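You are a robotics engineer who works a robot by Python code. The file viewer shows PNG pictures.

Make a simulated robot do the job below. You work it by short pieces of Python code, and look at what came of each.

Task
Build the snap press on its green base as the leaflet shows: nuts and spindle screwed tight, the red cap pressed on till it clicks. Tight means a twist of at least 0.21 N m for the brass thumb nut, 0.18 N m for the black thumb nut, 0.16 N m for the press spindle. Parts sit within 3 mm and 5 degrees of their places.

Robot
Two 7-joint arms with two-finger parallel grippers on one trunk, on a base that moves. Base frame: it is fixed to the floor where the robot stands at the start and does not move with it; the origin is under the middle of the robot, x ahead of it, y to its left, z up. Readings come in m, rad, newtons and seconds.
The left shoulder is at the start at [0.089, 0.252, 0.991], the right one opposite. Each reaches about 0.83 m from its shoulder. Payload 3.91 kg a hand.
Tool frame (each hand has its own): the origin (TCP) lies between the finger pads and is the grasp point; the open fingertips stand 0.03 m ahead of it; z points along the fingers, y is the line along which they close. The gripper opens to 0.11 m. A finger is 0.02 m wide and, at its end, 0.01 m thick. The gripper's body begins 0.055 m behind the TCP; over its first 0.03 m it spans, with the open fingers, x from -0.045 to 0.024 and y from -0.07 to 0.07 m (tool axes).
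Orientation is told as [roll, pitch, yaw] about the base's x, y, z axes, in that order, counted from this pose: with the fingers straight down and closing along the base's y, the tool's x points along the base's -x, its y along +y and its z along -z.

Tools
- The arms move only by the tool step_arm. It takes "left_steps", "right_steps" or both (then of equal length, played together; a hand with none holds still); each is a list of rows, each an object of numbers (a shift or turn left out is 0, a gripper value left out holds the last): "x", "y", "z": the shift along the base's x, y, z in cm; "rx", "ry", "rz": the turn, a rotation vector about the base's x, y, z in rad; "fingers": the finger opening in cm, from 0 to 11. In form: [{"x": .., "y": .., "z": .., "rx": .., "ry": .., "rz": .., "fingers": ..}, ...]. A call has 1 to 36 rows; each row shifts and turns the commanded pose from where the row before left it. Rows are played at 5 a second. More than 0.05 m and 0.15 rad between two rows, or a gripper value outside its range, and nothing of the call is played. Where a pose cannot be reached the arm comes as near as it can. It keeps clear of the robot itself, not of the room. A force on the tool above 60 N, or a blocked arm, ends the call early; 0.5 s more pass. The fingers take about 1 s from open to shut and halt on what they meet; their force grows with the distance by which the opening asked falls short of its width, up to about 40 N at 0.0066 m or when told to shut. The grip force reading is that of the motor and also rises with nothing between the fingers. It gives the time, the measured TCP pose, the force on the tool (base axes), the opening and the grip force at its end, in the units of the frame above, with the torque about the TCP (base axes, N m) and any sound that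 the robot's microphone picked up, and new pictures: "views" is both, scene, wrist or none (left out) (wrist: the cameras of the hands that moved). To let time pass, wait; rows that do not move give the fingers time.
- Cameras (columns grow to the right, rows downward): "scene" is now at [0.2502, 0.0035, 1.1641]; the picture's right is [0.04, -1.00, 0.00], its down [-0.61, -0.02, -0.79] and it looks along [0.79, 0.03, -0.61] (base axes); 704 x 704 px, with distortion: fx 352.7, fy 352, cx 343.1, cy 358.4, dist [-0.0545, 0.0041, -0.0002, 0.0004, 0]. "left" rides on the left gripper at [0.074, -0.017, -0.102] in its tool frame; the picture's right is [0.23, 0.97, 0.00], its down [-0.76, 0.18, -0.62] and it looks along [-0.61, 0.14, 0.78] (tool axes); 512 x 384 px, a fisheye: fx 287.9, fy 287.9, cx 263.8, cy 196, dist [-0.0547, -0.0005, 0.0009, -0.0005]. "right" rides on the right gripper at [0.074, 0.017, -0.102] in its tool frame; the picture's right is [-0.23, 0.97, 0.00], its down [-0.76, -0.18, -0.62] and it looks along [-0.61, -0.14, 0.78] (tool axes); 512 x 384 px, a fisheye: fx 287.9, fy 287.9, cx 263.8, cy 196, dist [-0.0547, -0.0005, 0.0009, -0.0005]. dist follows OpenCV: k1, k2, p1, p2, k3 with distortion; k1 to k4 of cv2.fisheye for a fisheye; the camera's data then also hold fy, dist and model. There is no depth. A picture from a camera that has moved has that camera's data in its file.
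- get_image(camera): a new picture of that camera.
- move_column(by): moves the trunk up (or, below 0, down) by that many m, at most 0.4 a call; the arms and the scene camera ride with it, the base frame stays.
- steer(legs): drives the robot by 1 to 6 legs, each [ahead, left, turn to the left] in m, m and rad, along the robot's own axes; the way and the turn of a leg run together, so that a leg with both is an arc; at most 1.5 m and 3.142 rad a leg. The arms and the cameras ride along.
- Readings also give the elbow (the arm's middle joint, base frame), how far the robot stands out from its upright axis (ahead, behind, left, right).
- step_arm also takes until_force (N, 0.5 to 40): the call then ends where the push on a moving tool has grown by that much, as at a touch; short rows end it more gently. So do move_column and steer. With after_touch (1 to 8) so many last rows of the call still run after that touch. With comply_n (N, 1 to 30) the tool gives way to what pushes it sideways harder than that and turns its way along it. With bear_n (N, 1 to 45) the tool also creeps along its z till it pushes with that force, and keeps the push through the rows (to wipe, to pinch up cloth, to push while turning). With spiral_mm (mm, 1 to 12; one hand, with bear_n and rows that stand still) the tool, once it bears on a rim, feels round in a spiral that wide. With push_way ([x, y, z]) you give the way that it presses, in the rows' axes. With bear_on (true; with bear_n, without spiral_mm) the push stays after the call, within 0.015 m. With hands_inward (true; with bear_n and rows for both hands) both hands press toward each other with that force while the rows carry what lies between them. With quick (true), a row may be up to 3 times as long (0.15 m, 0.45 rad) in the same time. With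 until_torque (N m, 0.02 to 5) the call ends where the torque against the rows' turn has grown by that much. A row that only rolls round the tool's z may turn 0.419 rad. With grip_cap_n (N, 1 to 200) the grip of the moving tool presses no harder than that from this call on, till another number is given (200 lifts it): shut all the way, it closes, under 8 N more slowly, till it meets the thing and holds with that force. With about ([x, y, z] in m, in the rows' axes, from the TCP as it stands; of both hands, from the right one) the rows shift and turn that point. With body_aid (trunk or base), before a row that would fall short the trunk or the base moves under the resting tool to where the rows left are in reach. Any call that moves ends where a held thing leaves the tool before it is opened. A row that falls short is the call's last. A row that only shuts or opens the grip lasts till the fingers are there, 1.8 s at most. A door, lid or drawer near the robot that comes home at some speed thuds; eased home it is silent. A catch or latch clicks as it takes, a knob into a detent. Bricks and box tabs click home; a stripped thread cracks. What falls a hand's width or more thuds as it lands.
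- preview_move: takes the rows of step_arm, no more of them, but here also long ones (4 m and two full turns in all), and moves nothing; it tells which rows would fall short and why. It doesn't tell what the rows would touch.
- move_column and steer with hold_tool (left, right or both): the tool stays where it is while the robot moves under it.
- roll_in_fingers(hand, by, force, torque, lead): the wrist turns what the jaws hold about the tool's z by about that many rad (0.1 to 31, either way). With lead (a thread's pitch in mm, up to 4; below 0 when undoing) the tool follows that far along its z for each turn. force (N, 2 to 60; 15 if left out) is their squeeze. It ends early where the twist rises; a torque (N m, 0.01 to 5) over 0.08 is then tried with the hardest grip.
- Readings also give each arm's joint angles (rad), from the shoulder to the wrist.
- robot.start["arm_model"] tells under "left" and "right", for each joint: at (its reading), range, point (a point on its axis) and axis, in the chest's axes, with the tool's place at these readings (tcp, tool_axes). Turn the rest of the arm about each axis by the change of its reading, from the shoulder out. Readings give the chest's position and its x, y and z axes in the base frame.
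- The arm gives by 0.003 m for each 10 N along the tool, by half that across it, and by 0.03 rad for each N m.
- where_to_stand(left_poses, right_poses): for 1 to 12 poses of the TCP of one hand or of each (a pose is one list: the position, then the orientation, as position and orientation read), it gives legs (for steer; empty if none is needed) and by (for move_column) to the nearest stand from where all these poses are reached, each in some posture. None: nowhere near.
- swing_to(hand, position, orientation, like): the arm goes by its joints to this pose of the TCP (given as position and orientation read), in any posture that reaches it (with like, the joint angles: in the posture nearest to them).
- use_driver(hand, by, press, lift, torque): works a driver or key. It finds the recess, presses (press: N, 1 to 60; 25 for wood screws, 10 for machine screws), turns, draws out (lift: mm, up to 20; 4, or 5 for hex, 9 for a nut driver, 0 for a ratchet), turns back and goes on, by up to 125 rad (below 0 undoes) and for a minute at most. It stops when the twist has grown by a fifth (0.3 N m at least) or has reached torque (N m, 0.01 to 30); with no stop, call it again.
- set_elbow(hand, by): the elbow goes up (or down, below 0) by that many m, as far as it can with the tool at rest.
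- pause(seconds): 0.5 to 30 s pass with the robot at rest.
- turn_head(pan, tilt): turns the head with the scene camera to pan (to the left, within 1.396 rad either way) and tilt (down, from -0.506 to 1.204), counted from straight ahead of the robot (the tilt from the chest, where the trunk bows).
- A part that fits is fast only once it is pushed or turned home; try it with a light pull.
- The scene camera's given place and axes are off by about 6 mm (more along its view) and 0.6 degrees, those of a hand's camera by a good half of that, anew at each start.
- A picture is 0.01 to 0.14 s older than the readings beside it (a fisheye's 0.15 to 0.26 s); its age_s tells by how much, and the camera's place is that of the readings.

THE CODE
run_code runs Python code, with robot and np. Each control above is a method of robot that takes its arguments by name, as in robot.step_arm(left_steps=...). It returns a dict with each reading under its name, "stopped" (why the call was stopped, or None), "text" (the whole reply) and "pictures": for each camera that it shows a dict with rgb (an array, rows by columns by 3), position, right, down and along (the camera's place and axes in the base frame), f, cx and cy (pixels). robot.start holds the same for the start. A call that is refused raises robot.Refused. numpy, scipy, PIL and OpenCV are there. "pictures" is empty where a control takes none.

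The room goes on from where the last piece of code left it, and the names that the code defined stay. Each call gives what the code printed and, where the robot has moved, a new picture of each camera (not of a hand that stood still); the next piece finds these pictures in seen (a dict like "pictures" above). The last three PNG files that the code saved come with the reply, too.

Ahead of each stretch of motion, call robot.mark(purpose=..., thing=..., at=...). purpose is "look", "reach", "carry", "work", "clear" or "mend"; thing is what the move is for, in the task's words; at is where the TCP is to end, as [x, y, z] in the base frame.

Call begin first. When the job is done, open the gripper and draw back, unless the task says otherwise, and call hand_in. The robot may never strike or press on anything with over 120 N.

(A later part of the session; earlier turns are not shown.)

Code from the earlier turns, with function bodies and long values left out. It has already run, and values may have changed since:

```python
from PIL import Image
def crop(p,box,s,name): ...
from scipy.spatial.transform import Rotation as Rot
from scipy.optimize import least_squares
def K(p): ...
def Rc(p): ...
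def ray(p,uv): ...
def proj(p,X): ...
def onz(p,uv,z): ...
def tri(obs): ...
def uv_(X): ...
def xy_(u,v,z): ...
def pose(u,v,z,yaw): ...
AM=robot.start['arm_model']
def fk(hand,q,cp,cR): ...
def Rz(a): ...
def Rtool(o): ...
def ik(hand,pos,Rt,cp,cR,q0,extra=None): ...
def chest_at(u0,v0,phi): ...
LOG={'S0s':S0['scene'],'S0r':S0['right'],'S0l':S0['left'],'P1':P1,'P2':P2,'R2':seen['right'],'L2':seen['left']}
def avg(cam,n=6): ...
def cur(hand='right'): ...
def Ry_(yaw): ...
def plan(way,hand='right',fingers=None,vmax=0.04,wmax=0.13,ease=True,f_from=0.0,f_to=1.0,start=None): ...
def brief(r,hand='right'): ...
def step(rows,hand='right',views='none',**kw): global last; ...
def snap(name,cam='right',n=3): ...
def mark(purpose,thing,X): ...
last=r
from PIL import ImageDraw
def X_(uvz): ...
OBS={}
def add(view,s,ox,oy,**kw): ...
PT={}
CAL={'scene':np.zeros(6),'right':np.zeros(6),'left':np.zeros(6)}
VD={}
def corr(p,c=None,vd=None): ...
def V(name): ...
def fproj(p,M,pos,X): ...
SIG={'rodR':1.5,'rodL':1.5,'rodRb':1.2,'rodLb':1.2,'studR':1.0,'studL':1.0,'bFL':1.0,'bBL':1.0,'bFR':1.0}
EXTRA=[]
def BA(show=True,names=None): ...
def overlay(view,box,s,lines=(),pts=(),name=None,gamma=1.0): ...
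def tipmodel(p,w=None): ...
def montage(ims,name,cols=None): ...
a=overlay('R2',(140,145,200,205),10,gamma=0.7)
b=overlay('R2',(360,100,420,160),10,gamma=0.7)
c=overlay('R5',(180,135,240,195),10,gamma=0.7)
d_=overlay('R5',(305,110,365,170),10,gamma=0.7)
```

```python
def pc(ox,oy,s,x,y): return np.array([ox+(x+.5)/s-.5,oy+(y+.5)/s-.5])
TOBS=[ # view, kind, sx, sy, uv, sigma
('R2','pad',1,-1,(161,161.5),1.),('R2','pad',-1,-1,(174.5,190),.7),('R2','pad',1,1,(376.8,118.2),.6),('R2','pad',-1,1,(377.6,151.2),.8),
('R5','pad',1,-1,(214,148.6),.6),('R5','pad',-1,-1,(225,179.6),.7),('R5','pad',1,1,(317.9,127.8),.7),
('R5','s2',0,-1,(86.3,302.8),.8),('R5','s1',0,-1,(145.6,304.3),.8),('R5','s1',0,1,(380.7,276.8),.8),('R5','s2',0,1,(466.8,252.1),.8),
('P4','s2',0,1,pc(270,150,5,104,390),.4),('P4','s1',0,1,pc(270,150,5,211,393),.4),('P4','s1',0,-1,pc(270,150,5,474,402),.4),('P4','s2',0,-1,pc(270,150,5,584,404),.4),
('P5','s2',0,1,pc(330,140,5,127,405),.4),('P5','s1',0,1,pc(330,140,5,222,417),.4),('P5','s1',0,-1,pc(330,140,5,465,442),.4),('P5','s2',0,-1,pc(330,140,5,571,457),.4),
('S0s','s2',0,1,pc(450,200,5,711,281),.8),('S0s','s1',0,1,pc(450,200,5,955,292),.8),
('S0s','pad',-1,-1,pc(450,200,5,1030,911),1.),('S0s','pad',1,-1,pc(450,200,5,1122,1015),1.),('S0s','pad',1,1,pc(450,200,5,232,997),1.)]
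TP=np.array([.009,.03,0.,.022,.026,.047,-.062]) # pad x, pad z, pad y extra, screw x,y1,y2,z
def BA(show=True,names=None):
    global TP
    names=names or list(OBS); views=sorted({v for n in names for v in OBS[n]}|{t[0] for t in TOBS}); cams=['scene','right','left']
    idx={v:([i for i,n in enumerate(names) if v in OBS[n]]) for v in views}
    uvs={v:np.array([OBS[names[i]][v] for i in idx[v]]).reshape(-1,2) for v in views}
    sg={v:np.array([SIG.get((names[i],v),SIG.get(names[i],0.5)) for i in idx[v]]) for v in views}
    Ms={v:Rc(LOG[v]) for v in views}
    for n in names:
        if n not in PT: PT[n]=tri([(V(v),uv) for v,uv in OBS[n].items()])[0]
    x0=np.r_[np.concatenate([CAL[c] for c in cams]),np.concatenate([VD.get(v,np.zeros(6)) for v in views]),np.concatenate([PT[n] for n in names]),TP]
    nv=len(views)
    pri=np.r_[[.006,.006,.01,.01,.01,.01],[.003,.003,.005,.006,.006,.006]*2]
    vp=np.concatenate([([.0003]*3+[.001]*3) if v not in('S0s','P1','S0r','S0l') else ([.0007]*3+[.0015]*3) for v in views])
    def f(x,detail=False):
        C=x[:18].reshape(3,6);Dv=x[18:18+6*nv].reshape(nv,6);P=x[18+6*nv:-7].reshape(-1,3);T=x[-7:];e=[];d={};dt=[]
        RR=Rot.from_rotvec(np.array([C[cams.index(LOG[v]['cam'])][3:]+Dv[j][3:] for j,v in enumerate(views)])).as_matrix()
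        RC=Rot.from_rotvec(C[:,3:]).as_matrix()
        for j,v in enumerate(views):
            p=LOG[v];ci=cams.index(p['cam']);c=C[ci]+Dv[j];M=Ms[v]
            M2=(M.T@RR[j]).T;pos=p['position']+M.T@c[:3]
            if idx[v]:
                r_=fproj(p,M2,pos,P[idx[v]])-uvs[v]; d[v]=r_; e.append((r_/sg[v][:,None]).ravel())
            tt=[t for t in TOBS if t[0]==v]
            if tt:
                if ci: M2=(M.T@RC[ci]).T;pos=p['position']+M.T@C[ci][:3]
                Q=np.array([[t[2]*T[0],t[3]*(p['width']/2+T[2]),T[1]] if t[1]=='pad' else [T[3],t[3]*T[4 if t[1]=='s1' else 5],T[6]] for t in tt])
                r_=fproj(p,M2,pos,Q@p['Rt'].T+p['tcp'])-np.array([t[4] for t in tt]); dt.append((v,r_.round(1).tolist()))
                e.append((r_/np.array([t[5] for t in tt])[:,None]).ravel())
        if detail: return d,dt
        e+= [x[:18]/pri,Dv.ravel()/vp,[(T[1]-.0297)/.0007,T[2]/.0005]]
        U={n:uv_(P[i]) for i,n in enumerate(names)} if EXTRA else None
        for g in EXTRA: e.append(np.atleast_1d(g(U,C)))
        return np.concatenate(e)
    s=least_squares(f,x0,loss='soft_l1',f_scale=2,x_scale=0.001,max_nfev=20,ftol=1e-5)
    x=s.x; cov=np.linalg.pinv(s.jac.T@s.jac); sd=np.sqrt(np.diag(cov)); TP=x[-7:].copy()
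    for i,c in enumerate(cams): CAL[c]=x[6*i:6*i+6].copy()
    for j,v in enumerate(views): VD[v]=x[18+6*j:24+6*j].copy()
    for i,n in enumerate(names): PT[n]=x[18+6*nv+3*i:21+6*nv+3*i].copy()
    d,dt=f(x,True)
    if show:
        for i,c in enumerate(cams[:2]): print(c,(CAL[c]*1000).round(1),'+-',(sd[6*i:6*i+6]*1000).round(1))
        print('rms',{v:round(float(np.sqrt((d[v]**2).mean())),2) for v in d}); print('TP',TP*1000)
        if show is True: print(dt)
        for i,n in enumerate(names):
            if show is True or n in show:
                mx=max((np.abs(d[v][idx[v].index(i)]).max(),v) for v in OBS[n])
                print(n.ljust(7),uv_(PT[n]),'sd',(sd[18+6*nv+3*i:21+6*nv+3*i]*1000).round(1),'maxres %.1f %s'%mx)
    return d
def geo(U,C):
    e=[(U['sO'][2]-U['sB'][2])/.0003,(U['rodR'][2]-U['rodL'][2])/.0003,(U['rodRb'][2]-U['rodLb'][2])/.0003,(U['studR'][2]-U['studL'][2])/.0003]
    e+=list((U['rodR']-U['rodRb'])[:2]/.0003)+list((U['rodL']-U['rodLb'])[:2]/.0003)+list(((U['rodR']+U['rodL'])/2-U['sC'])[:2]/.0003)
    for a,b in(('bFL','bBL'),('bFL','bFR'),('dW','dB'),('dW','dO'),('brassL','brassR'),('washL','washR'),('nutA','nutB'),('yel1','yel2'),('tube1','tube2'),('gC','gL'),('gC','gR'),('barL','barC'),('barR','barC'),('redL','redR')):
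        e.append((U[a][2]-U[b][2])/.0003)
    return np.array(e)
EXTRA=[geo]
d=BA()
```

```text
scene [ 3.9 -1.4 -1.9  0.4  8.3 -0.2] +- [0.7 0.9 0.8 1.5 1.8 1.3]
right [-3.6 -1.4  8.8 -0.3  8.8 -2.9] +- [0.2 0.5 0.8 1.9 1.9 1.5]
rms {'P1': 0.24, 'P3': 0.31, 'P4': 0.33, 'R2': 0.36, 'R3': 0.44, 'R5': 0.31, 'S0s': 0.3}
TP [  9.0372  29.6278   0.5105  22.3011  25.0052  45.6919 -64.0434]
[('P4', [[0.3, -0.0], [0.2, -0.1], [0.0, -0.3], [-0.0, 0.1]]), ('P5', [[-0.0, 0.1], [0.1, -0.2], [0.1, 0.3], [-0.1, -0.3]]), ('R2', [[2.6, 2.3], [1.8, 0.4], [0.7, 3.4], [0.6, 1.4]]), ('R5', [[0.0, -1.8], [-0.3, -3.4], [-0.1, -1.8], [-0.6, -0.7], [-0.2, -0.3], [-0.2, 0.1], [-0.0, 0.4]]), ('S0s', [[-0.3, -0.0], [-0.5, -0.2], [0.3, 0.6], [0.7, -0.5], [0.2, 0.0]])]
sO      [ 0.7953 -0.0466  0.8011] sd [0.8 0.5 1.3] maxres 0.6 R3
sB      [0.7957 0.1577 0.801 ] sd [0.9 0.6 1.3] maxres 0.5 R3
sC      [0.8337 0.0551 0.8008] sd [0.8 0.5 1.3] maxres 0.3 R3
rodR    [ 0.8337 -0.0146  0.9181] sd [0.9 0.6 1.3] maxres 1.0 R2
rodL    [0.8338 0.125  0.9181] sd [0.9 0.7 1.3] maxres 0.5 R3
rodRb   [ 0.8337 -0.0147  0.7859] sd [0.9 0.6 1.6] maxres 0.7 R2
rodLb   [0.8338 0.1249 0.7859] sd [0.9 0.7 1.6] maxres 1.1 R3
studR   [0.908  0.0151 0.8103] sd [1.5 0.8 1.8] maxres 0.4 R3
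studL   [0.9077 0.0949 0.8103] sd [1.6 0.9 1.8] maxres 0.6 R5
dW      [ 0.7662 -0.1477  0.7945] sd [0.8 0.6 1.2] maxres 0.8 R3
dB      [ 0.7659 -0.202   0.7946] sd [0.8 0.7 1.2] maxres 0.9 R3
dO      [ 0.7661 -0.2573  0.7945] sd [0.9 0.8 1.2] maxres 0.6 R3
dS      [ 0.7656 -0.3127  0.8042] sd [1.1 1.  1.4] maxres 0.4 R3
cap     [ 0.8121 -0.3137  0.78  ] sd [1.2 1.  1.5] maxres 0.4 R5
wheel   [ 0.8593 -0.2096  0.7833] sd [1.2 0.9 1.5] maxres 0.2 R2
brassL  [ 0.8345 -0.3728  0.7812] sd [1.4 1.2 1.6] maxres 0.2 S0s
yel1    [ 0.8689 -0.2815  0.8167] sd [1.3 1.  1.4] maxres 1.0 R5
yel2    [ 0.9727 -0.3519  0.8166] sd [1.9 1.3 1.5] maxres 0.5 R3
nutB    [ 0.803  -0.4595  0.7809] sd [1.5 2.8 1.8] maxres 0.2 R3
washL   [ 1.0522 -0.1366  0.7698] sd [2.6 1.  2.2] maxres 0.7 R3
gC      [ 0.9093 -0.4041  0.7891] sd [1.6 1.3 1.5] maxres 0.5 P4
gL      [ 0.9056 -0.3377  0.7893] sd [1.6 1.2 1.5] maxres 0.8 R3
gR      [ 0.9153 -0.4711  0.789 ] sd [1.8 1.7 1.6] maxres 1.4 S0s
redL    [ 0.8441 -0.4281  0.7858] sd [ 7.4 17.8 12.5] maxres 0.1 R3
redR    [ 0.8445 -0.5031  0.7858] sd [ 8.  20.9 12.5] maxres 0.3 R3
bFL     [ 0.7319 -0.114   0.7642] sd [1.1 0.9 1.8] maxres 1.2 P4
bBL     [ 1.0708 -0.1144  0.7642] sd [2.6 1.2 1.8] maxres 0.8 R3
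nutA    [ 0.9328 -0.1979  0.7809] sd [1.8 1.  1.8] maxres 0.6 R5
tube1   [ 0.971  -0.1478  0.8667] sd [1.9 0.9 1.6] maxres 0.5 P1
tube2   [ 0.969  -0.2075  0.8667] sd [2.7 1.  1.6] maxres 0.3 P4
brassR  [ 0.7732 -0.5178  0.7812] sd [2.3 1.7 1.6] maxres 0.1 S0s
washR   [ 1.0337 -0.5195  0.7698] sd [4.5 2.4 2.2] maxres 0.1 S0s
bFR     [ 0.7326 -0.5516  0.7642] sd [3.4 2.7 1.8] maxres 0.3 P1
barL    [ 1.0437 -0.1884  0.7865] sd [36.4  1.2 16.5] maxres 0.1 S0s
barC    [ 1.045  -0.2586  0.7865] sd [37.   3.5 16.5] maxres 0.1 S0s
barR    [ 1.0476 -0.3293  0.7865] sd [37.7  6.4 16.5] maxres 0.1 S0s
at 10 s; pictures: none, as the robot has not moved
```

```python
r=robot.get_image(camera='right'); print(r.keys()); print(r['text'])
for k in ('S0r','R2','R3','R5'):
    p=LOG[k]; print(k,p['Rt'].T@(p['position']-p['tcp']),(Rc(p)@p['Rt']).round(4).tolist())
print(r['pictures']['right']['position'],LOG['R5']['position'],LOG['R5']['tcp'])
```

```text
dict_keys(['stopped', 'text', 'taken', 'pictures'])
taken
S0r [ 0.0755  0.0167 -0.1031] [[-0.229, 0.9734, -0.0014], [-0.7617, -0.1801, -0.6224], [-0.6061, -0.1415, 0.7827]]
R2 [ 0.0752  0.0165 -0.1009] [[-0.2283, 0.9736, -0.0003], [-0.7614, -0.1788, -0.6232], [-0.6068, -0.142, 0.7821]]
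R3 [ 0.0728  0.0184 -0.1012] [[-0.2269, 0.9739, 0.0003], [-0.7622, -0.1774, -0.6225], [-0.6062, -0.1415, 0.7826]]
R5 [ 0.0726  0.0173 -0.1008] [[-0.2293, 0.9734, 0.0021], [-0.761, -0.1779, -0.6238], [-0.6068, -0.1446, 0.7816]]
[0.742  0.1429 1.0916] [0.742  0.1429 1.0916] [0.8078 0.1073 0.9909]
at 10 s; pictures: none, as the robot has not moved
```

```python
for k in ('S0l','L2'):
    p=LOG[k]; print(k,p['position'],p['tcp'],p['Rt'].T@(p['position']-p['tcp']))
ks=('S0r','R2','R3','R5')
CM=np.mean([Rc(LOG[k])@LOG[k]['Rt'] for k in ks],0); u_,s_,vt_=np.linalg.svd(CM); CM=u_@vt_
CP=np.array([0.074,0.017,-0.102])
for k in ks:
    p=LOG[k]; p['pos0']=np.array(p['position']); p['M0']=Rc(p); p['tcp0']=p['tcp'].copy(); p['Rt0']=p['Rt'].copy()
def setpose(p,wt):
    # wt: weight of the TCP reading against the camera reading
    Rt_c=p['M0'].T@CM; tcp_c=p['pos0']-Rt_c@CP
    Rt=Rot.from_rotvec(Rot.from_matrix(p['Rt0']@Rt_c.T).as_rotvec()*wt).as_matrix()@Rt_c
    tcp=wt*p['tcp0']+(1-wt)*tcp_c
    p['tcp']=tcp;p['Rt']=Rt;p['position']=tcp+Rt@CP; p['right'],p['down'],p['along']=CM@Rt.T
for wt in (0,0.5,1):
    for k in ks: setpose(LOG[k],wt)
    LOG['P4'].update(tcp=LOG['R3']['tcp'],Rt=LOG['R3']['Rt']);LOG['P5'].update(tcp=LOG['R5']['tcp'],Rt=LOG['R5']['Rt']);LOG['S0s'].update(tcp=LOG['S0r']['tcp'],Rt=LOG['S0r']['Rt'])
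    print('wt',wt); d=BA(show=['sC','rodR','dW']); print({k:(v*1000).round(1).tolist() for k,v in VD.items()}); print('sum',sum(((v[:3]/.0003)**2).sum()+((v[3:]/.001)**2).sum() for v in VD.values()),sum((x**2).sum()/.25 for x in d.values()))
```

```text
S0l [0.3334 0.1335 1.1751] [0.405  0.1517 1.0717] [ 0.0715 -0.0181 -0.1035]
L2 [0.3082 0.3614 1.1751] [0.3308 0.4336 1.0726] [ 0.0732 -0.019  -0.1025]
wt 0
scene [ 3.6 -0.5 -2.7 -0.6  7.8 -2.1] +- [0.7 0.9 0.8 1.6 1.7 1.3]
right [-3.4 -1.9  9.8  0.5  8.6 -4.9] +- [0.2 0.5 0.8 1.8 1.7 1.3]
rms {'P1': 0.24, 'P3': 0.35, 'P4': 0.38, 'R2': 0.37, 'R3': 0.44, 'R5': 0.32, 'S0s': 0.3}
TP [  9.5419  29.5079   0.5874  22.9344  25.2183  46.0442 -63.7713]
sC      [0.8337 0.0554 0.7994] sd [0.7 0.5 1.3] maxres 0.5 P3
rodR    [ 0.8339 -0.0144  0.917 ] sd [0.9 0.6 1.3] maxres 1.1 R2
dW      [ 0.7666 -0.1479  0.7931] sd [0.7 0.6 1.2] maxres 0.7 R3
{'P1': [0.1, -0.0, -0.1, 0.5, 0.7, 0.2], 'P3': [-0.1, 0.0, 0.1, -0.2, -0.9, 0.2], 'P4': [-0.2, -0.0, 0.1, 0.2, -0.3, -0.3], 'R2': [0.1, 0.2, 0.1, -1.0, 0.5, -0.5], 'R3': [-0.3, 0.1, -0.1, 0.6, -0.5, -1.4], 'R5': [0.1, 0.0, -0.0, -0.2, 0.0, 0.7], 'S0s': [0.2, -0.5, -0.8, -0.3, 0.2, -0.6], 'P5': [0.2, 0.0, -0.0, -0.1, 1.0, 0.3]}
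sum 20.828912334165988 148.83569336532088
wt 0.5
scene [ 3.9 -0.8 -2.5 -0.1  7.5 -1.2] +- [0.7 0.9 0.8 1.5 1.7 1.3]
right [-3.4 -1.8  9.8  1.   8.  -3.9] +- [0.2 0.5 0.8 1.8 1.7 1.3]
rms {'P1': 0.24, 'P3': 0.32, 'P4': 0.35, 'R2': 0.35, 'R3': 0.44, 'R5': 0.32, 'S0s': 0.3}
TP [  9.5313  29.544    0.6067  23.109   25.1258  45.8812 -63.9031]
sC      [0.8329 0.0553 0.8005] sd [0.7 0.4 1.3] maxres 0.3 P3
rodR    [ 0.833  -0.0144  0.9178] sd [0.9 0.6 1.3] maxres 1.2 R2
dW      [ 0.7657 -0.1474  0.7942] sd [0.7 0.6 1.2] maxres 0.7 R3
{'P1': [-0.1, -0.0, -0.1, 0.5, 0.1, -0.0], 'P3': [-0.0, 0.0, 0.0, -0.2, -0.3, 0.1], 'P4': [-0.1, 0.0, 0.1, -0.0, -0.2, -0.0], 'R2': [0.0, 0.1, 0.0, -0.6, 0.2, -0.2], 'R3': [-0.1, 0.1, -0.1, 0.6, 0.4, -1.5], 'R5': [-0.1, 0.1, 0.0, -0.5, -0.7, 0.6], 'S0s': [-0.1, -0.3, -0.3, -0.2, 0.0, -0.6], 'P5': [0.1, -0.0, -0.0, 0.1, 0.5, 0.1]}
sum 8.725479145341582 143.27254288391418
wt 1
scene [ 4.2 -1.  -2.3  0.3  7.2 -0.2] +- [0.7 0.9 0.8 1.5 1.7 1.3]
right [-3.4 -1.8  9.7  1.5  7.5 -2.9] +- [0.2 0.5 0.8 1.8 1.7 1.3]
rms {'P1': 0.25, 'P3': 0.31, 'P4': 0.33, 'R2': 0.35, 'R3': 0.46, 'R5': 0.33, 'S0s': 0.3}
TP [  9.5214  29.5822   0.6335  23.2849  25.0343  45.7194 -64.0522]
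sC      [0.8321 0.0553 0.8016] sd [0.8 0.5 1.3] maxres 0.4 R5
rodR    [ 0.8321 -0.0143  0.9187] sd [0.9 0.6 1.3] maxres 1.3 R2
dW      [ 0.7648 -0.1469  0.7954] sd [0.8 0.6 1.2] maxres 0.7 R3
{'P1': [-0.3, -0.1, 0.0, 0.5, -0.5, -0.2], 'P3': [0.1, 0.0, -0.0, -0.1, 0.3, 0.1], 'P4': [0.1, 0.1, 0.0, -0.3, -0.1, 0.3], 'R2': [0.0, 0.0, 0.0, -0.2, -0.0, 0.1], 'R3': [0.1, 0.1, -0.2, 0.6, 1.3, -1.5], 'R5': [-0.2, 0.1, 0.1, -0.8, -1.5, 0.5], 'S0s': [-0.4, -0.1, 0.1, -0.1, -0.1, -0.6], 'P5': [0.0, -0.1, -0.0, 0.2, 0.1, -0.0]}
sum 13.878003973479464 145.06570451766302
at 10 s; pictures: none, as the robot has not moved
```

```python
for k in ks: setpose(LOG[k],0.6)
LOG['P4'].update(tcp=LOG['R3']['tcp'],Rt=LOG['R3']['Rt']);LOG['P5'].update(tcp=LOG['R5']['tcp'],Rt=LOG['R5']['Rt']);LOG['S0s'].update(tcp=LOG['S0r']['tcp'],Rt=LOG['S0r']['Rt'])
d=BA(show=False)
_m=AM['right'];_A=np.array(_m['axis']);_A/=np.linalg.norm(_A,axis=1)[:,None];_Pn=np.array(_m['point']);_at=np.array(_m['at']);RG=np.array(_m['range'])
_Kx=[np.array([[0,-a[2],a[1]],[a[2],0,-a[0]],[-a[1],a[0],0]]) for a in _A];_K2=[k@k for k in _Kx];_T0=np.array(_m['tool_axes']).T;_t0=np.array(_m['tcp']);I3=np.eye(3)
def fkj(q,cp,cR):
    R=cR.copy();t=cp.copy();pts=np.zeros((7,3));ax=np.zeros((7,3))
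    for i in range(7):
        pts[i]=R@_Pn[i]+t;ax[i]=R@_A[i];a=q[i]-_at[i]
        Ri=I3+np.sin(a)*_Kx[i]+(1-np.cos(a))*_K2[i];t=t+R@(_Pn[i]-Ri@_Pn[i]);R=R@Ri
    p_=R@_t0+t
    return p_,R@_T0,pts,np.r_[np.cross(ax,p_-pts).T,ax.T]
def rv(M):
    v=np.array([M[2,1]-M[1,2],M[0,2]-M[2,0],M[1,0]-M[0,1]])/2;s=np.linalg.norm(v);a=np.arctan2(s,(np.trace(M)-1)/2)
    return v*(a/s if s>1e-9 else 1)
def newton(q,pos,Rt,cp,cR,it=30):
    for i in range(it):
        p_,T,pts,J=fkj(q,cp,cR);e=np.r_[pos-p_,rv(Rt@T.T)]
        if np.abs(e).max()<2e-4: return q,True,pts,J
        dq=J.T@np.linalg.solve(J@J.T+1e-5*np.eye(6),e);m=np.abs(dq).max();q=q+dq*min(1,0.3/m)
    return q,False,pts,J
def selfmotion(pos,Rt,cp,cR,q0):
    q,ok,pts,J=newton(np.array(q0,float),pos,Rt,cp,cR,80)
    if not ok: return []
    out=[]
    for sg in (1,-1):
        qq=q.copy();n=np.linalg.svd(J)[2][-1]*sg;o=[]
        for i in range(60):
            qq,ok,pp,JJ=newton(qq+0.08*n,pos,Rt,cp,cR)
            if not ok: break
            n2=np.linalg.svd(JJ)[2][-1];n=n2*np.sign(n2@n);o.append((qq.copy(),pp[3]))
        out=o[::-1]+out if sg==-1 else o
    return out
def margin(q): return np.minimum(q-RG[:,0],RG[:,1]-q)[:6].min()
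def chest(r=None):
    r=r or last; return np.array(r['chest position']),np.array(r['chest axes']).T
cp,cR=chest()
print(uv_(fkj(np.array(last['right_joint angles']),cp,cR)[0]),uv_(last['right_position']),uv_(fkj(np.array(last['right_joint angles']),cp,cR)[2][1]))
tg=dict(red=(0.844,-0.465,0.80),redH=(0.844,-0.465,0.9),brassR=(0.773,-0.518,0.8),brassRH=(0.773,-0.518,0.88),spin=(0.766,-0.42,0.85),spinH=(0.766,-0.42,0.92),washR=(1.034,-0.52,0.795),washL=(1.052,-0.137,0.795),bar=(1.045,-0.259,0.8),barH=(1.045,-0.259,0.93),white=(0.766,-0.148,0.81),whiteH=(0.766,-0.148,0.9),mid=(0.85,-0.15,0.97),rodR=(0.834,-0.015,1.02),rodRl=(0.834,-0.015,0.85),rodL=(0.834,0.125,1.02),blue=(0.796,0.158,0.83),ctr=(0.834,0.055,1.0),studL=(0.908,0.095,0.83))
qA=np.array([2.2,1.3,-1.5,1.8,-1.5,1.6,-0.5]);qB=np.array([0.3,2.0,0.8,1.8,-1.3,1.2,-0.5])
def survey(cp,cR,names=None,br='AB'):
  for n,t in tg.items():
    if names and n not in names: continue
    s=n.ljust(8)
    for b,qq in (('A',qA),('B',qB)):
        if b not in br: continue
        sm=[(q,e) for q,e in selfmotion(xy_(*t),Ry_(-1.57),cp,cR,qq) if margin(q)>0]
        if sm:
            q,e=max(sm,key=lambda x:margin(x[0]));s+=f' | {b} m={margin(q):.2f} q={q.round(1).tolist()} el={uv_(e).round(2).tolist()}'
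        else: s+=f' | {b} none'
    print(s)
survey(cp,cR)
```

```text
[ 0.815  -0.0353  0.991 ] [ 0.8141 -0.0358  0.9909] [ 0.4915 -0.1337  0.9896]
red      | A m=0.24 q=[-0.6, 2.3, -1.6, 1.6, 1.4, 1.3, -3.2] el=[0.82, -0.16, 1.05] | B m=0.33 q=[-0.8, 0.8, 1.6, 1.6, -1.6, 1.7, -1.5] el=[0.54, -0.46, 0.97]
redH     | A m=0.22 q=[2.1, 2.3, -1.3, 1.6, -1.5, 1.8, -1.5] el=[0.54, -0.46, 1.02] | B m=0.16 q=[-1.0, 0.8, 1.9, 1.6, -1.5, 1.9, -1.5] el=[0.55, -0.46, 1.0]
brassR   | A m=0.40 q=[-0.5, 2.2, -1.7, 1.7, 1.3, 1.3, -3.4] el=[0.81, -0.22, 1.06] | B m=0.32 q=[-0.8, 0.6, 1.6, 1.7, -1.7, 1.7, -1.6] el=[0.47, -0.47, 0.96]
brassRH  | A m=0.35 q=[-0.4, 2.2, -1.9, 1.6, 1.3, 1.5, -3.3] el=[0.8, -0.21, 1.08] | B m=0.19 q=[-0.9, 0.6, 1.8, 1.6, -1.6, 1.8, -1.6] el=[0.48, -0.47, 0.99]
spin     | A m=0.05 q=[-0.3, 2.5, -1.8, 2.0, 1.2, 1.2, -3.3] el=[0.79, -0.13, 1.14] | B m=0.24 q=[-0.9, 0.6, 1.7, 2.0, -1.5, 1.7, -1.3] el=[0.47, -0.47, 0.99]
spinH    | A m=0.05 q=[2.2, 2.5, -1.2, 1.9, -1.4, 1.9, -1.3] el=[0.48, -0.47, 1.0] | B m=0.14 q=[-1.0, 0.6, 1.9, 1.9, -1.4, 1.9, -1.3] el=[0.48, -0.47, 1.01]
washR    | A none | B none
washL    | A m=0.49 q=[2.5, 1.4, -1.9, 1.2, -1.5, 1.5, -0.9] el=[0.79, -0.29, 1.0] | B m=0.68 q=[-0.1, 1.9, 0.4, 1.2, -1.2, 1.3, -1.0] el=[0.79, -0.28, 1.05]
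bar      | A m=0.72 q=[0.6, 1.8, -0.4, 1.2, -1.1, 1.3, -1.3] el=[0.75, -0.33, 1.07] | B m=0.42 q=[-0.7, 1.5, 1.3, 1.2, -1.6, 1.6, -1.2] el=[0.75, -0.35, 0.99]
barH     | A m=0.06 q=[2.9, 1.5, -1.8, 1.1, -1.8, 2.0, -1.2] el=[0.76, -0.33, 1.01] | B m=0.52 q=[0.6, 2.0, -0.3, 1.1, -0.9, 1.5, -1.3] el=[0.74, -0.31, 1.13]
white    | A m=0.07 q=[1.1, 2.3, -0.9, 2.4, -1.3, 0.9, -0.4] el=[0.64, -0.36, 1.18] | B m=0.07 q=[-0.3, 1.1, 1.2, 2.4, -1.6, 1.9, -0.3] el=[0.65, -0.41, 0.9]
whiteH   | A m=0.13 q=[1.5, 2.2, -0.8, 2.4, -1.2, 1.4, -0.4] el=[0.61, -0.41, 1.12] | B m=0.13 q=[-0.8, 1.2, 1.9, 2.4, -1.3, 1.9, -0.3] el=[0.66, -0.42, 0.99]
mid      | A m=0.40 q=[1.3, 2.1, -0.5, 2.0, -1.1, 1.6, -0.6] el=[0.65, -0.39, 1.14] | B none
rodR     | A none | B m=0.39 q=[0.6, 2.1, 0.3, 1.9, -0.9, 1.6, -0.3] el=[0.71, -0.3, 1.18]
rodRl    | A m=0.33 q=[2.6, 1.5, -1.8, 2.1, -1.5, 1.7, -0.1] el=[0.77, -0.31, 1.0] | B m=0.39 q=[0.5, 2.0, 0.0, 2.1, -1.2, 1.2, -0.2] el=[0.75, -0.3, 1.13]
rodL     | A m=0.15 q=[2.8, 0.9, -1.8, 1.6, -1.2, 1.9, -0.0] el=[0.8, -0.17, 1.11] | B m=0.31 q=[-0.1, 2.3, 1.0, 1.6, -1.1, 1.7, -0.1] el=[0.78, -0.17, 1.16]
blue     | A m=0.50 q=[2.5, 1.0, -1.8, 1.9, -1.4, 1.5, 0.2] el=[0.82, -0.15, 1.04] | B m=0.39 q=[-0.8, 2.2, 1.4, 1.9, -1.5, 1.5, 0.2] el=[0.82, -0.15, 1.02]
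ctr      | A m=0.11 q=[2.8, 1.2, -1.7, 1.8, -1.2, 1.9, -0.0] el=[0.8, -0.23, 1.08] | B m=0.40 q=[0.3, 2.2, 0.6, 1.8, -1.0, 1.6, -0.2] el=[0.75, -0.24, 1.17]
studL    | A m=0.47 q=[2.5, 1.1, -1.9, 1.7, -1.4, 1.5, -0.2] el=[0.82, -0.2, 1.03] | B m=0.52 q=[-0.6, 2.0, 1.2, 1.7, -1.4, 1.5, -0.2] el=[0.82, -0.2, 1.04]
at 10 s; pictures: none, as the robot has not moved
```

```python
for n,yaw in (('red',-1.57),('redH',-1.57),('brassR',-1.57),('spinH',-1.57),('white',-1.57),('whiteH',-1.57)):
    print(n)
    sm=selfmotion(xy_(*tg[n]),Ry_(yaw),cp,cR,np.array([0.3,2.3,-0.6,1.7,-0.5,1.0,-2]))
    for q,e in sm[::7]:
        if margin(q)>-0.15: print('   %.2f'%margin(q),q.round(2),uv_(e).round(2))
```

```text
red
   0.21 [-0.94  2.32 -1.57  1.63  1.57  1.57 -3.18] [ 0.82 -0.16  0.99]
   0.24 [-0.54  2.32 -1.58  1.63  1.31  1.28 -3.14] [ 0.81 -0.17  1.07]
   0.24 [-0.16  2.33 -1.59  1.63  1.01  1.03 -3.02] [ 0.79 -0.2   1.14]
   0.23 [ 0.18  2.34 -1.6   1.63  0.67  0.84 -2.81] [ 0.75 -0.24  1.18]
   0.22 [ 0.47  2.34 -1.6   1.63  0.29  0.74 -2.54] [ 0.71 -0.28  1.2 ]
   0.22 [ 0.73  2.35 -1.6   1.63 -0.11  0.72 -2.24] [ 0.67 -0.32  1.2 ]
   0.21 [ 1.04  2.36 -1.6   1.63 -0.55  0.8  -1.92] [ 0.63 -0.37  1.19]
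   0.20 [ 1.36  2.36 -1.6   1.63 -0.92  0.96 -1.69] [ 0.59 -0.41  1.15]
   0.20 [ 1.72  2.37 -1.59  1.63 -1.23  1.21 -1.54] [ 0.55 -0.45  1.09]
   0.20 [ 2.11  2.37 -1.57  1.63 -1.51  1.5  -1.48] [ 0.54 -0.46  1.01]
   0.20 [ 2.5   2.37 -1.56  1.63 -1.77  1.8  -1.5 ] [ 0.54 -0.46  0.93]
   -0.06 [ 2.88  2.36 -1.55  1.63 -2.06  2.07 -1.6 ] [ 0.57 -0.43  0.86]
redH
   -0.13 [-1.28  2.21 -1.84  1.58  1.8   2.11 -3.14] [ 0.82 -0.2   0.94]
   0.17 [-0.89  2.29 -1.87  1.58  1.53  1.83 -3.17] [ 0.82 -0.17  1.01]
   0.20 [-0.5   2.37 -1.86  1.58  1.26  1.54 -3.12] [ 0.81 -0.16  1.09]
   0.13 [-0.14  2.44 -1.81  1.58  0.97  1.28 -2.99] [ 0.77 -0.17  1.16]
   0.07 [ 0.18  2.49 -1.73  1.58  0.63  1.08 -2.78] [ 0.73 -0.21  1.21]
   0.05 [ 0.47  2.52 -1.65  1.58  0.26  0.97 -2.52] [ 0.68 -0.25  1.24]
   0.04 [ 0.74  2.53 -1.57  1.58 -0.13  0.96 -2.23] [ 0.63 -0.3   1.24]
   0.05 [ 1.06  2.52 -1.48  1.58 -0.56  1.05 -1.91] [ 0.59 -0.36  1.22]
   0.08 [ 1.38  2.48 -1.39  1.58 -0.91  1.24 -1.69] [ 0.55 -0.41  1.17]
   0.14 [ 1.73  2.42 -1.32  1.58 -1.22  1.5  -1.55] [ 0.54 -0.44  1.1 ]
   0.22 [ 2.1   2.35 -1.27  1.58 -1.49  1.79 -1.48] [ 0.54 -0.46  1.02]
   -0.07 [ 2.48  2.27 -1.27  1.58 -1.77  2.08 -1.5 ] [ 0.57 -0.46  0.95]
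brassR
   -0.05 [-1.2   2.16 -1.49  1.66  1.71  1.73 -3.37] [ 0.81 -0.22  0.95]
   0.38 [-0.77  2.16 -1.62  1.66  1.49  1.47 -3.38] [ 0.81 -0.21  1.02]
   0.38 [-0.35  2.18 -1.73  1.66  1.26  1.22 -3.33] [ 0.8  -0.23  1.09]
   0.33 [ 0.05  2.23 -1.81  1.66  0.98  0.99 -3.2 ] [ 0.76 -0.25  1.14]
   0.27 [ 0.39  2.29 -1.86  1.66  0.65  0.81 -2.99] [ 0.72 -0.28  1.18]
   0.22 [ 0.67  2.35 -1.86  1.66  0.26  0.72 -2.71] [ 0.67 -0.32  1.2 ]
   0.17 [ 0.91  2.4  -1.85  1.66 -0.13  0.71 -2.41] [ 0.63 -0.35  1.2 ]
   0.11 [ 1.2   2.46 -1.82  1.66 -0.58  0.79 -2.08] [ 0.57 -0.39  1.19]
   0.05 [ 1.49  2.51 -1.76  1.66 -0.95  0.97 -1.84] [ 0.53 -0.42  1.15]
   0.01 [ 1.82  2.55 -1.68  1.66 -1.27  1.23 -1.69] [ 0.49 -0.45  1.08]
   -0.00 [ 2.17  2.57 -1.58  1.66 -1.55  1.54 -1.64] [ 0.47 -0.47  1.  ]
   0.01 [ 2.53  2.56 -1.48  1.66 -1.82  1.86 -1.68] [ 0.48 -0.46  0.91]
   -0.13 [ 2.86  2.52 -1.39  1.66 -2.13  2.14 -1.81] [ 0.52 -0.43  0.84]
spinH
   -0.06 [-1.12  2.33 -1.92  1.93  1.52  2.06 -3.47] [ 0.82 -0.15  0.96]
   0.13 [-0.72  2.44 -1.96  1.93  1.33  1.74 -3.42] [ 0.82 -0.12  1.05]
   0.01 [-0.35  2.56 -1.93  1.93  1.11  1.42 -3.3 ] [ 0.79 -0.11  1.14]
   -0.09 [-0.01  2.66 -1.87  1.93  0.85  1.14 -3.11] [ 0.73 -0.13  1.22]
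   -0.10 [ 1.74  2.66 -1.28  1.93 -1.17  1.49 -1.42] [ 0.46 -0.44  1.12]
   0.01 [ 2.1   2.56 -1.21  1.93 -1.38  1.82 -1.32] [ 0.47 -0.47  1.03]
white
   -0.05 [ 0.63  2.62 -0.81  2.45 -0.89  0.46 -0.77] [ 0.64 -0.24  1.27]
   0.07 [ 0.87  2.44 -0.82  2.45 -1.19  0.7  -0.51] [ 0.64 -0.32  1.23]
   0.07 [ 1.21  2.24 -0.92  2.45 -1.36  1.02 -0.38] [ 0.64 -0.38  1.16]
   0.07 [ 1.61  2.1  -1.13  2.45 -1.45  1.29 -0.33] [ 0.64 -0.42  1.08]
   0.07 [ 2.03  2.04 -1.41  2.45 -1.52  1.51 -0.31] [ 0.64 -0.43  1.02]
   0.07 [ 2.46  2.03 -1.71  2.45 -1.57  1.72 -0.31] [ 0.65 -0.43  0.96]
   0.07 [ 2.88  2.09 -1.98  2.45 -1.63  1.94 -0.32] [ 0.65 -0.41  0.89]
whiteH
   -0.12 [ 0.96  2.69 -0.73  2.39 -0.75  0.87 -0.85] [ 0.57 -0.3   1.27]
   0.11 [ 1.2   2.45 -0.71  2.39 -1.    1.12 -0.6 ] [ 0.59 -0.37  1.21]
   0.13 [ 1.52  2.21 -0.78  2.39 -1.15  1.43 -0.43] [ 0.61 -0.42  1.12]
   0.13 [ 1.91  2.04 -0.98  2.39 -1.24  1.69 -0.32] [ 0.64 -0.43  1.04]
   0.12 [ 2.33  1.95 -1.27  2.39 -1.29  1.89 -0.26] [ 0.66 -0.42  0.99]
   -0.04 [ 2.75  1.93 -1.59  2.39 -1.32  2.05 -0.21] [ 0.68 -0.41  0.94]
at 10 s; pictures: none, as the robot has not moved
```

```python
qc=np.array(last['right_joint angles'])
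T=xy_(0.88,-0.22,0.95)
sm=selfmotion(T,Ry_(-1.2),cp,cR,np.array([0.9,2.1,-0.5,1.9,-1.0,1.2,-1]))
for q,e in sm[::4]:
    if margin(q)>0: print('   %.2f'%margin(q),q.round(2),uv_(e).round(2))
qT=min([x for x in sm if margin(x[0])>0],key=lambda x:abs(x[0][0]-1.1))[0]
for s in np.linspace(0,1,9):
    p_,T_,pts,J=fkj(qc+(qT-qc)*s,cp,cR); print(uv_(p_).round(3),T_[:,2].round(2),uv_(pts[3]).round(2))
```

```text
0.10 [ 1.03  2.46 -0.77  1.88 -0.82  1.23 -1.45] [ 0.61 -0.34  1.22]
   0.26 [ 1.24  2.3  -0.73  1.88 -1.01  1.41 -1.3 ] [ 0.62 -0.38  1.17]
   0.39 [ 1.42  2.17 -0.74  1.88 -1.14  1.57 -1.21] [ 0.63 -0.4   1.13]
   0.28 [ 1.64  2.06 -0.8   1.88 -1.24  1.73 -1.15] [ 0.65 -0.41  1.08]
   0.14 [ 1.87  1.97 -0.9   1.88 -1.33  1.87 -1.11] [ 0.66 -0.42  1.04]
   0.02 [ 2.12  1.91 -1.04  1.88 -1.39  1.98 -1.08] [ 0.68 -0.41  1.01]
[ 0.815 -0.035  0.991] [ 0.  0. -1.] [ 0.77 -0.31  1.04]
[ 0.82  -0.048  0.949] [-0.17  0.06 -0.98] [ 0.76 -0.33  1.01]
[ 0.824 -0.071  0.915] [-0.28  0.12 -0.95] [ 0.74 -0.36  0.99]
[ 0.829 -0.103  0.891] [-0.34  0.17 -0.92] [ 0.71 -0.39  0.99]
[ 0.834 -0.139  0.88 ] [-0.33  0.21 -0.92] [ 0.68 -0.41  1.01]
[ 0.841 -0.176  0.882] [-0.28  0.22 -0.93] [ 0.65 -0.42  1.05]
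[ 0.85  -0.206  0.897] [-0.2   0.18 -0.96] [ 0.63 -0.42  1.1 ]
[ 0.863 -0.223  0.922] [-0.1   0.1  -0.99] [ 0.61 -0.4   1.15]
[ 0.88 -0.22  0.95] [-0. -0. -1.] [ 0.61 -0.36  1.21]
at 10 s; pictures: none, as the robot has not moved
```

```python
def snap(name,cam='right',n=3):
    p=avg(cam,n); p['cam']=cam; p['width']=last['right_width']
    p['tcp']=np.array(last['right_position']); p['Rt']=Rtool(last['right_orientation'])
    if cam=='right':
        p['pos0']=np.array(p['position']); p['M0']=Rc(p); p['tcp0']=p['tcp'].copy(); p['Rt0']=p['Rt'].copy(); setpose(p,0.6)
    LOG[name]=p; return p
def go(way,fingers=None,check=True,views='none',f_from=0.0,vmax=0.04,start=None,**kw):
    rows=plan(way,fingers=fingers,f_from=f_from,vmax=vmax,start=start)
    if check:
        t=robot.preview_move(right_steps=rows)['text']
        if 'every row is in reach' not in t: raise RuntimeError(t)
    return step(rows,views=views,**kw)
def W(u,v,z,yaw): return (xy_(u,v,z),Ry_(yaw))
r=go([W(0.83,-0.12,0.945,-0.9),W(0.85,-0.25,0.91,-1.45)])
R6=snap('R6');P6=snap('P6','scene',5)
crop(R6,(0,0,512,300),2.7,'a.png')
```

```text
Traceback (most recent call last):
  File "code23", line 15, in <module>
    r=go([W(0.83,-0.12,0.945,-0.9),W(0.85,-0.25,0.91,-1.45)])
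  File "code23", line 12, in go
    if 'every row is in reach' not in t: raise RuntimeError(t)
                                         ^^^^^^^^^^^^^^^^^^^^^
RuntimeError: right hand would fall short: row 2, 3, 4, 5, 6, 7, 8, 9 (row 2: joint 1, 6 at its end (1 is at the shoulder); short by 0.019 m and 0.087 rad; another posture of the arm reaches the last pose; with body_aid the robot looks for a place from which the rows are in reach)
at 10 s; pictures: scene
```

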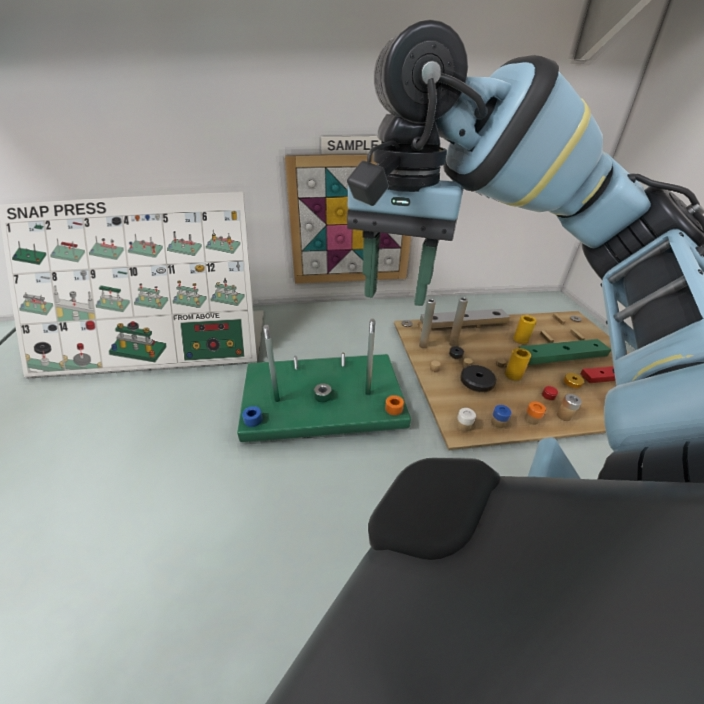

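```python
def WL(u,v,z,yaw,lu=0,lv=0): return (xy_(u,v,z),Rot.from_rotvec(xy_(lu,lv,0)).as_matrix()@Ry_(yaw))
for way in ([WL(0.825,-0.08,0.965,-0.6,0.12),WL(0.84,-0.15,0.92,-0.9,0.1)],[WL(0.825,-0.08,0.965,-0.6,0.2),WL(0.84,-0.15,0.92,-0.9,0.2),W(0.85,-0.25,0.9,-1.45)],[WL(0.825,-0.08,0.965,-0.6,0.2),WL(0.85,-0.16,0.93,-0.9,0.25),WL(0.86,-0.25,0.91,-1.3,0.1,-0.1)],[WL(0.825,-0.08,0.965,-0.6,0.2),WL(0.84,-0.16,0.93,-0.9,0.25)]):
    print(robot.preview_move(right_steps=plan(way))['text'])
```

```text
every row is in reach
every row is in reach
every row is in reach
every row is in reach
at 10 s; pictures: scene
```

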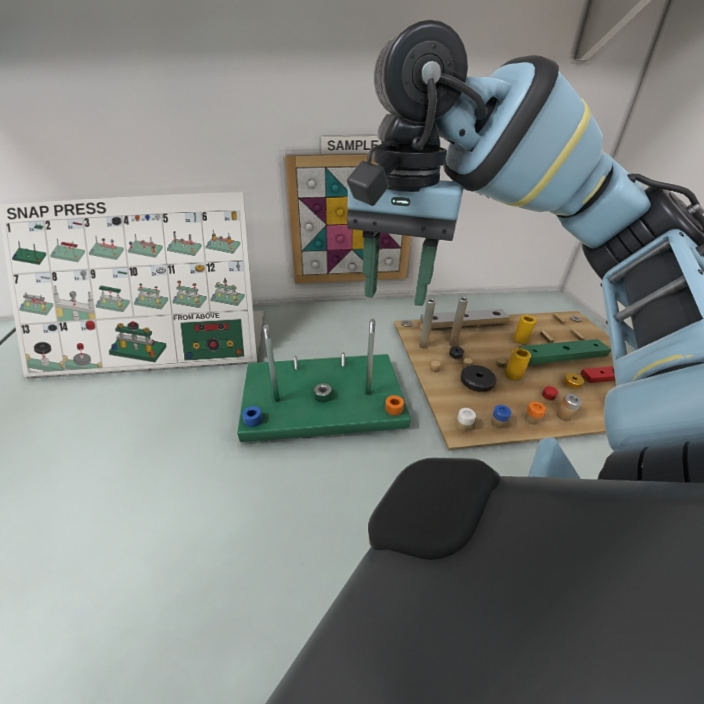

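```python
mark('reach','red bar',xy_(0.844,-0.465,0.80))
r=go([WL(0.825,-0.08,0.965,-0.6,0.2),WL(0.84,-0.15,0.92,-0.9,0.2),W(0.85,-0.25,0.9,-1.45)])
R6=snap('R6');P6=snap('P6','scene',5)
crop(R6,(0,0,512,300),2.7,'a.png')
```

```text
t 12.3 uvz [ 0.8516 -0.2519  0.8984] ori [ 0.003  0.005 -1.445] F(uvz) [ 0.1 -0.2  0.6] T [-0.01  0.03 -0.01] w 0.0501 gf 0.0
   q [2.028, 2.122, -1.182, 2.025, -1.381, 1.738, -0.92] elbow [ 0.615 -0.446  1.03 ] chest z 1.0036 stopped: None
   >> right joints allow a turn about the tool's z of: [4.014, -2.094]
at 12 s; pictures: scene, right, a.png
```

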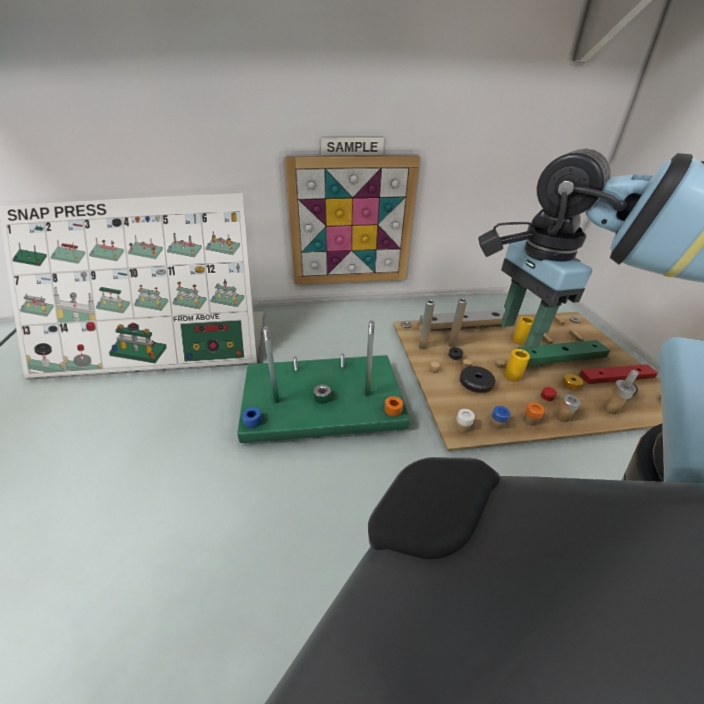

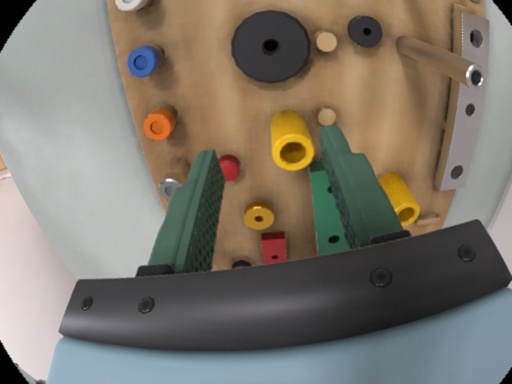

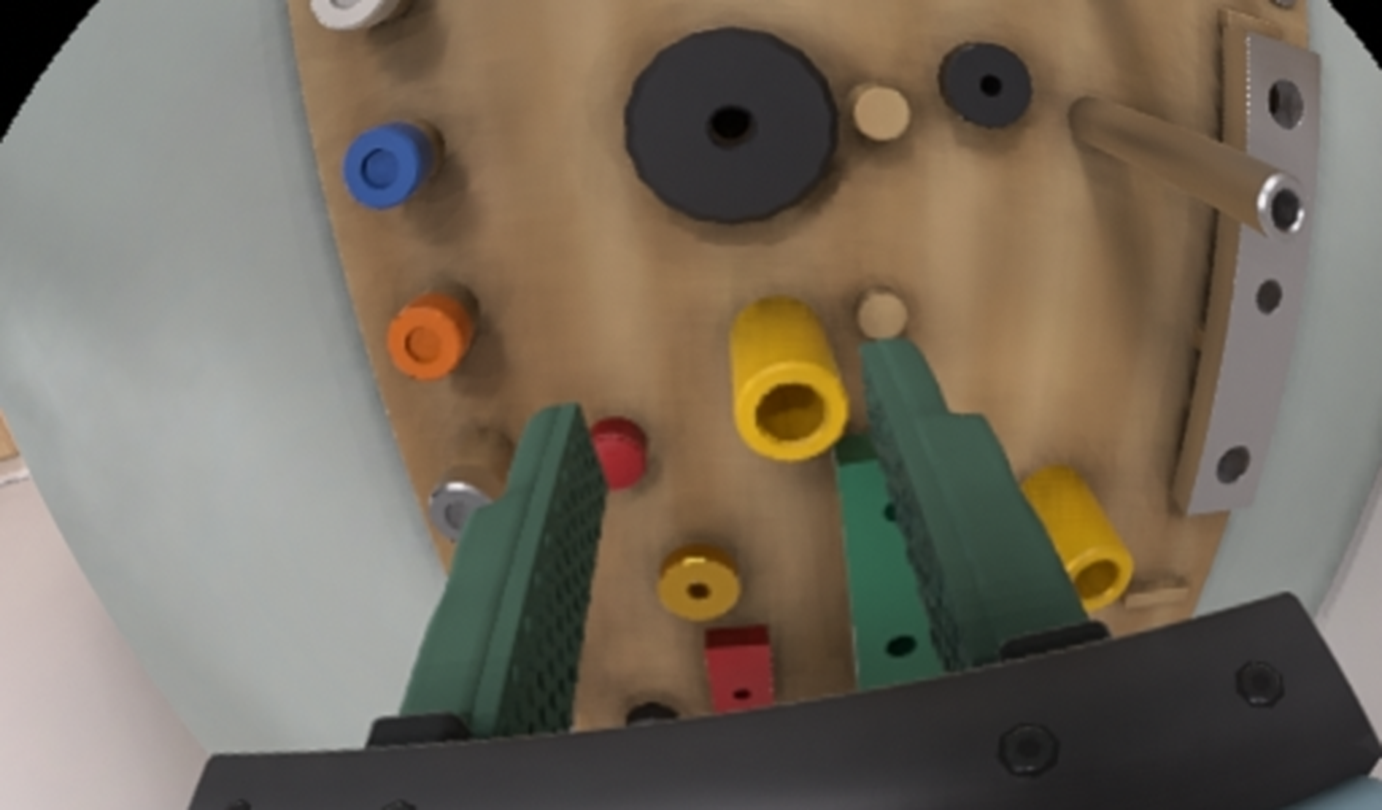

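```python
add('R6',2.7,0,0,dB=(381,169),dO=(423,344),dS=(461,513),cap=(618,459),wheel=(731,124),nutA=(990,85),brassL=(698,591),yel1=(791,411),yel2=(1097,579),gC=(901,645),redL=(742,694),tube2=(1283,207),barL=(1285,104),barC=(1268,296),barR=(1233,465))
d=BA(show=['dB','dO','dS','cap','wheel','nutA','brassL','yel1','yel2','gC','redL','redR','tube2','barL','barC','barR','sC'])
overlay('P6',(520,320,680,430),8,pts=[PT[k] for k in('redL','redR','gL','gC','gR','brassL','cap','dS','nutB')],name='a.png')
```

```text
scene [ 3.  -1.2 -3.1 -0.7  9.6 -0. ] +- [0.6 0.8 0.8 1.4 1.4 1.1]
right [-3.3 -1.6  9.2  1.7  6.7 -2.9] +- [0.2 0.5 0.8 1.7 1.4 1.1]
rms {'P1': 0.24, 'P3': 0.35, 'P4': 0.37, 'R2': 0.36, 'R3': 0.47, 'R5': 0.38, 'R6': 0.27, 'S0s': 0.29}
TP [  9.5577  29.5257   0.7949  23.2316  25.1774  45.9565 -64.3709]
sC      [0.8324 0.0549 0.8012] sd [0.7 0.4 1.3] maxres 0.4 P3
dB      [ 0.7645 -0.2026  0.7947] sd [0.5 0.5 1. ] maxres 1.1 R3
dO      [ 0.7642 -0.2576  0.7948] sd [0.5 0.5 1. ] maxres 0.6 R5
dS      [ 0.7637 -0.3124  0.8047] sd [0.5 0.6 1.1] maxres 0.4 P1
cap     [ 0.8114 -0.3146  0.7792] sd [0.6 0.7 1.2] maxres 0.7 R5
wheel   [ 0.858  -0.2096  0.7834] sd [0.5 0.5 1.1] maxres 0.4 R3
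brassL  [ 0.832  -0.3725  0.7821] sd [0.7 0.8 1.2] maxres 0.3 S0s
yel1    [ 0.8666 -0.2808  0.8173] sd [0.5 0.6 1.1] maxres 1.3 R5
yel2    [ 0.9698 -0.3516  0.8172] sd [1.  0.9 1.2] maxres 0.6 R3
gC      [ 0.9079 -0.4045  0.7889] sd [0.9 1.  1.2] maxres 0.4 P4
redL    [ 0.8435 -0.4335  0.7823] sd [1.  3.1 2.6] maxres 0.2 R3
redR    [ 0.8438 -0.5097  0.7823] sd [1.8 4.3 2.6] maxres 0.3 R3
nutA    [ 0.9312 -0.1987  0.7807] sd [0.7 0.6 1.3] maxres 0.7 R5
tube2   [ 0.9692 -0.2081  0.8662] sd [1.2 0.6 1.3] maxres 0.5 P4
barL    [ 1.0364 -0.1883  0.789 ] sd [1.6 0.8 1.6] maxres 0.2 S0s
barC    [ 1.0381 -0.2581  0.789 ] sd [1.7 0.8 1.6] maxres 0.2 P1
barR    [ 1.0405 -0.3283  0.789 ] sd [1.8 1.  1.6] maxres 0.2 P1
at 12 s; pictures: a.png
```

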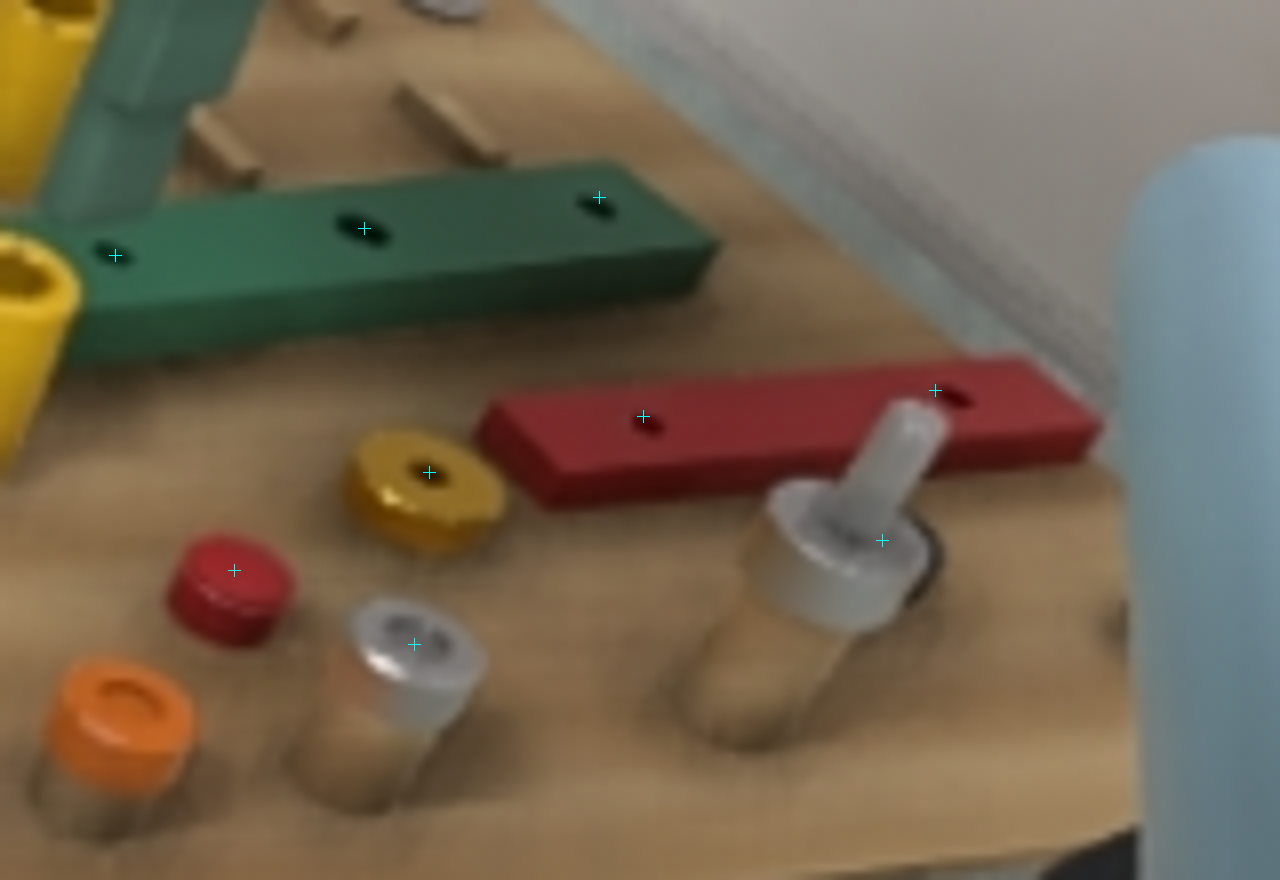

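```python
add('P6',8,520,320,redL=(647,424),redR=(955,396),gL=(113,254),gC=(362,229),gR=(597,207),brassL=(427,472),cap=(235,570),dS=(417,642),dO=(128,699),spT=(915,417))
add('R5',2.5,0,0,spT=(152,586)); add('R3',2.5,0,0,spT=(54,521))
del OBS['gR']['S0s']
d=BA(show=['redL','redR','gL','gC','gR','spT','nutB','brassL'])
p=V('P6');z=PT['redL'][2]
for x,y in ((497,400),(560,472),(1102,424),(1025,356)): print(uv_(onz(p,pc(520,320,8,x,y),z)))
X=onz(p,pc(520,320,8,560,472),z)
print([ (zz,proj(p,[X[0],X[1],zz]).round(1)) for zz in (0.764,0.767,0.77)],pc(520,320,8,548,510))
```

```text
scene [ 3.  -1.2 -3.1 -0.7  9.5  0. ] +- [0.6 0.8 0.8 1.4 1.4 1.1]
right [-3.3 -1.6  9.2  2.1  6.6 -3. ] +- [0.2 0.5 0.8 1.7 1.4 1.1]
rms {'P1': 0.23, 'P3': 0.35, 'P4': 0.37, 'P6': 0.34, 'R2': 0.36, 'R3': 0.55, 'R5': 0.41, 'R6': 0.29, 'S0s': 0.23}
TP [  9.555   29.5159   0.7975  23.2005  25.1778  45.9577 -64.4001]
brassL  [ 0.832  -0.3723  0.7821] sd [0.7 0.8 1.2] maxres 0.3 S0s
nutB    [ 0.8011 -0.4603  0.7808] sd [1.  2.2 1.4] maxres 0.2 R3
gC      [ 0.9077 -0.4041  0.7892] sd [0.9 1.  1.2] maxres 0.5 P4
gL      [ 0.904  -0.3378  0.7894] sd [1.1 0.9 1.2] maxres 1.0 R3
gR      [ 0.913  -0.4704  0.7891] sd [1.3 1.5 1.3] maxres 1.2 P6
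redL    [ 0.8437 -0.4364  0.7798] sd [0.9 1.5 1.5] maxres 0.5 R3
redR    [ 0.8441 -0.516   0.7797] sd [1.3 1.9 1.5] maxres 0.7 R5
spT     [ 0.77   -0.4034  0.8454] sd [1.3 1.9 1.7] maxres 1.8 R3
[ 0.8552 -0.4064  0.7798]
[ 0.8309 -0.4046  0.7798]
[ 0.8307 -0.5442  0.7798]
[ 0.8551 -0.5455  0.7798]
[(0.764, array([585.7, 385.4])), (0.767, array([586.4, 384.1])), (0.77, array([587.2, 382.8]))] [588.0625 383.3125]
at 12 s; pictures: none, as the robot has not moved
```

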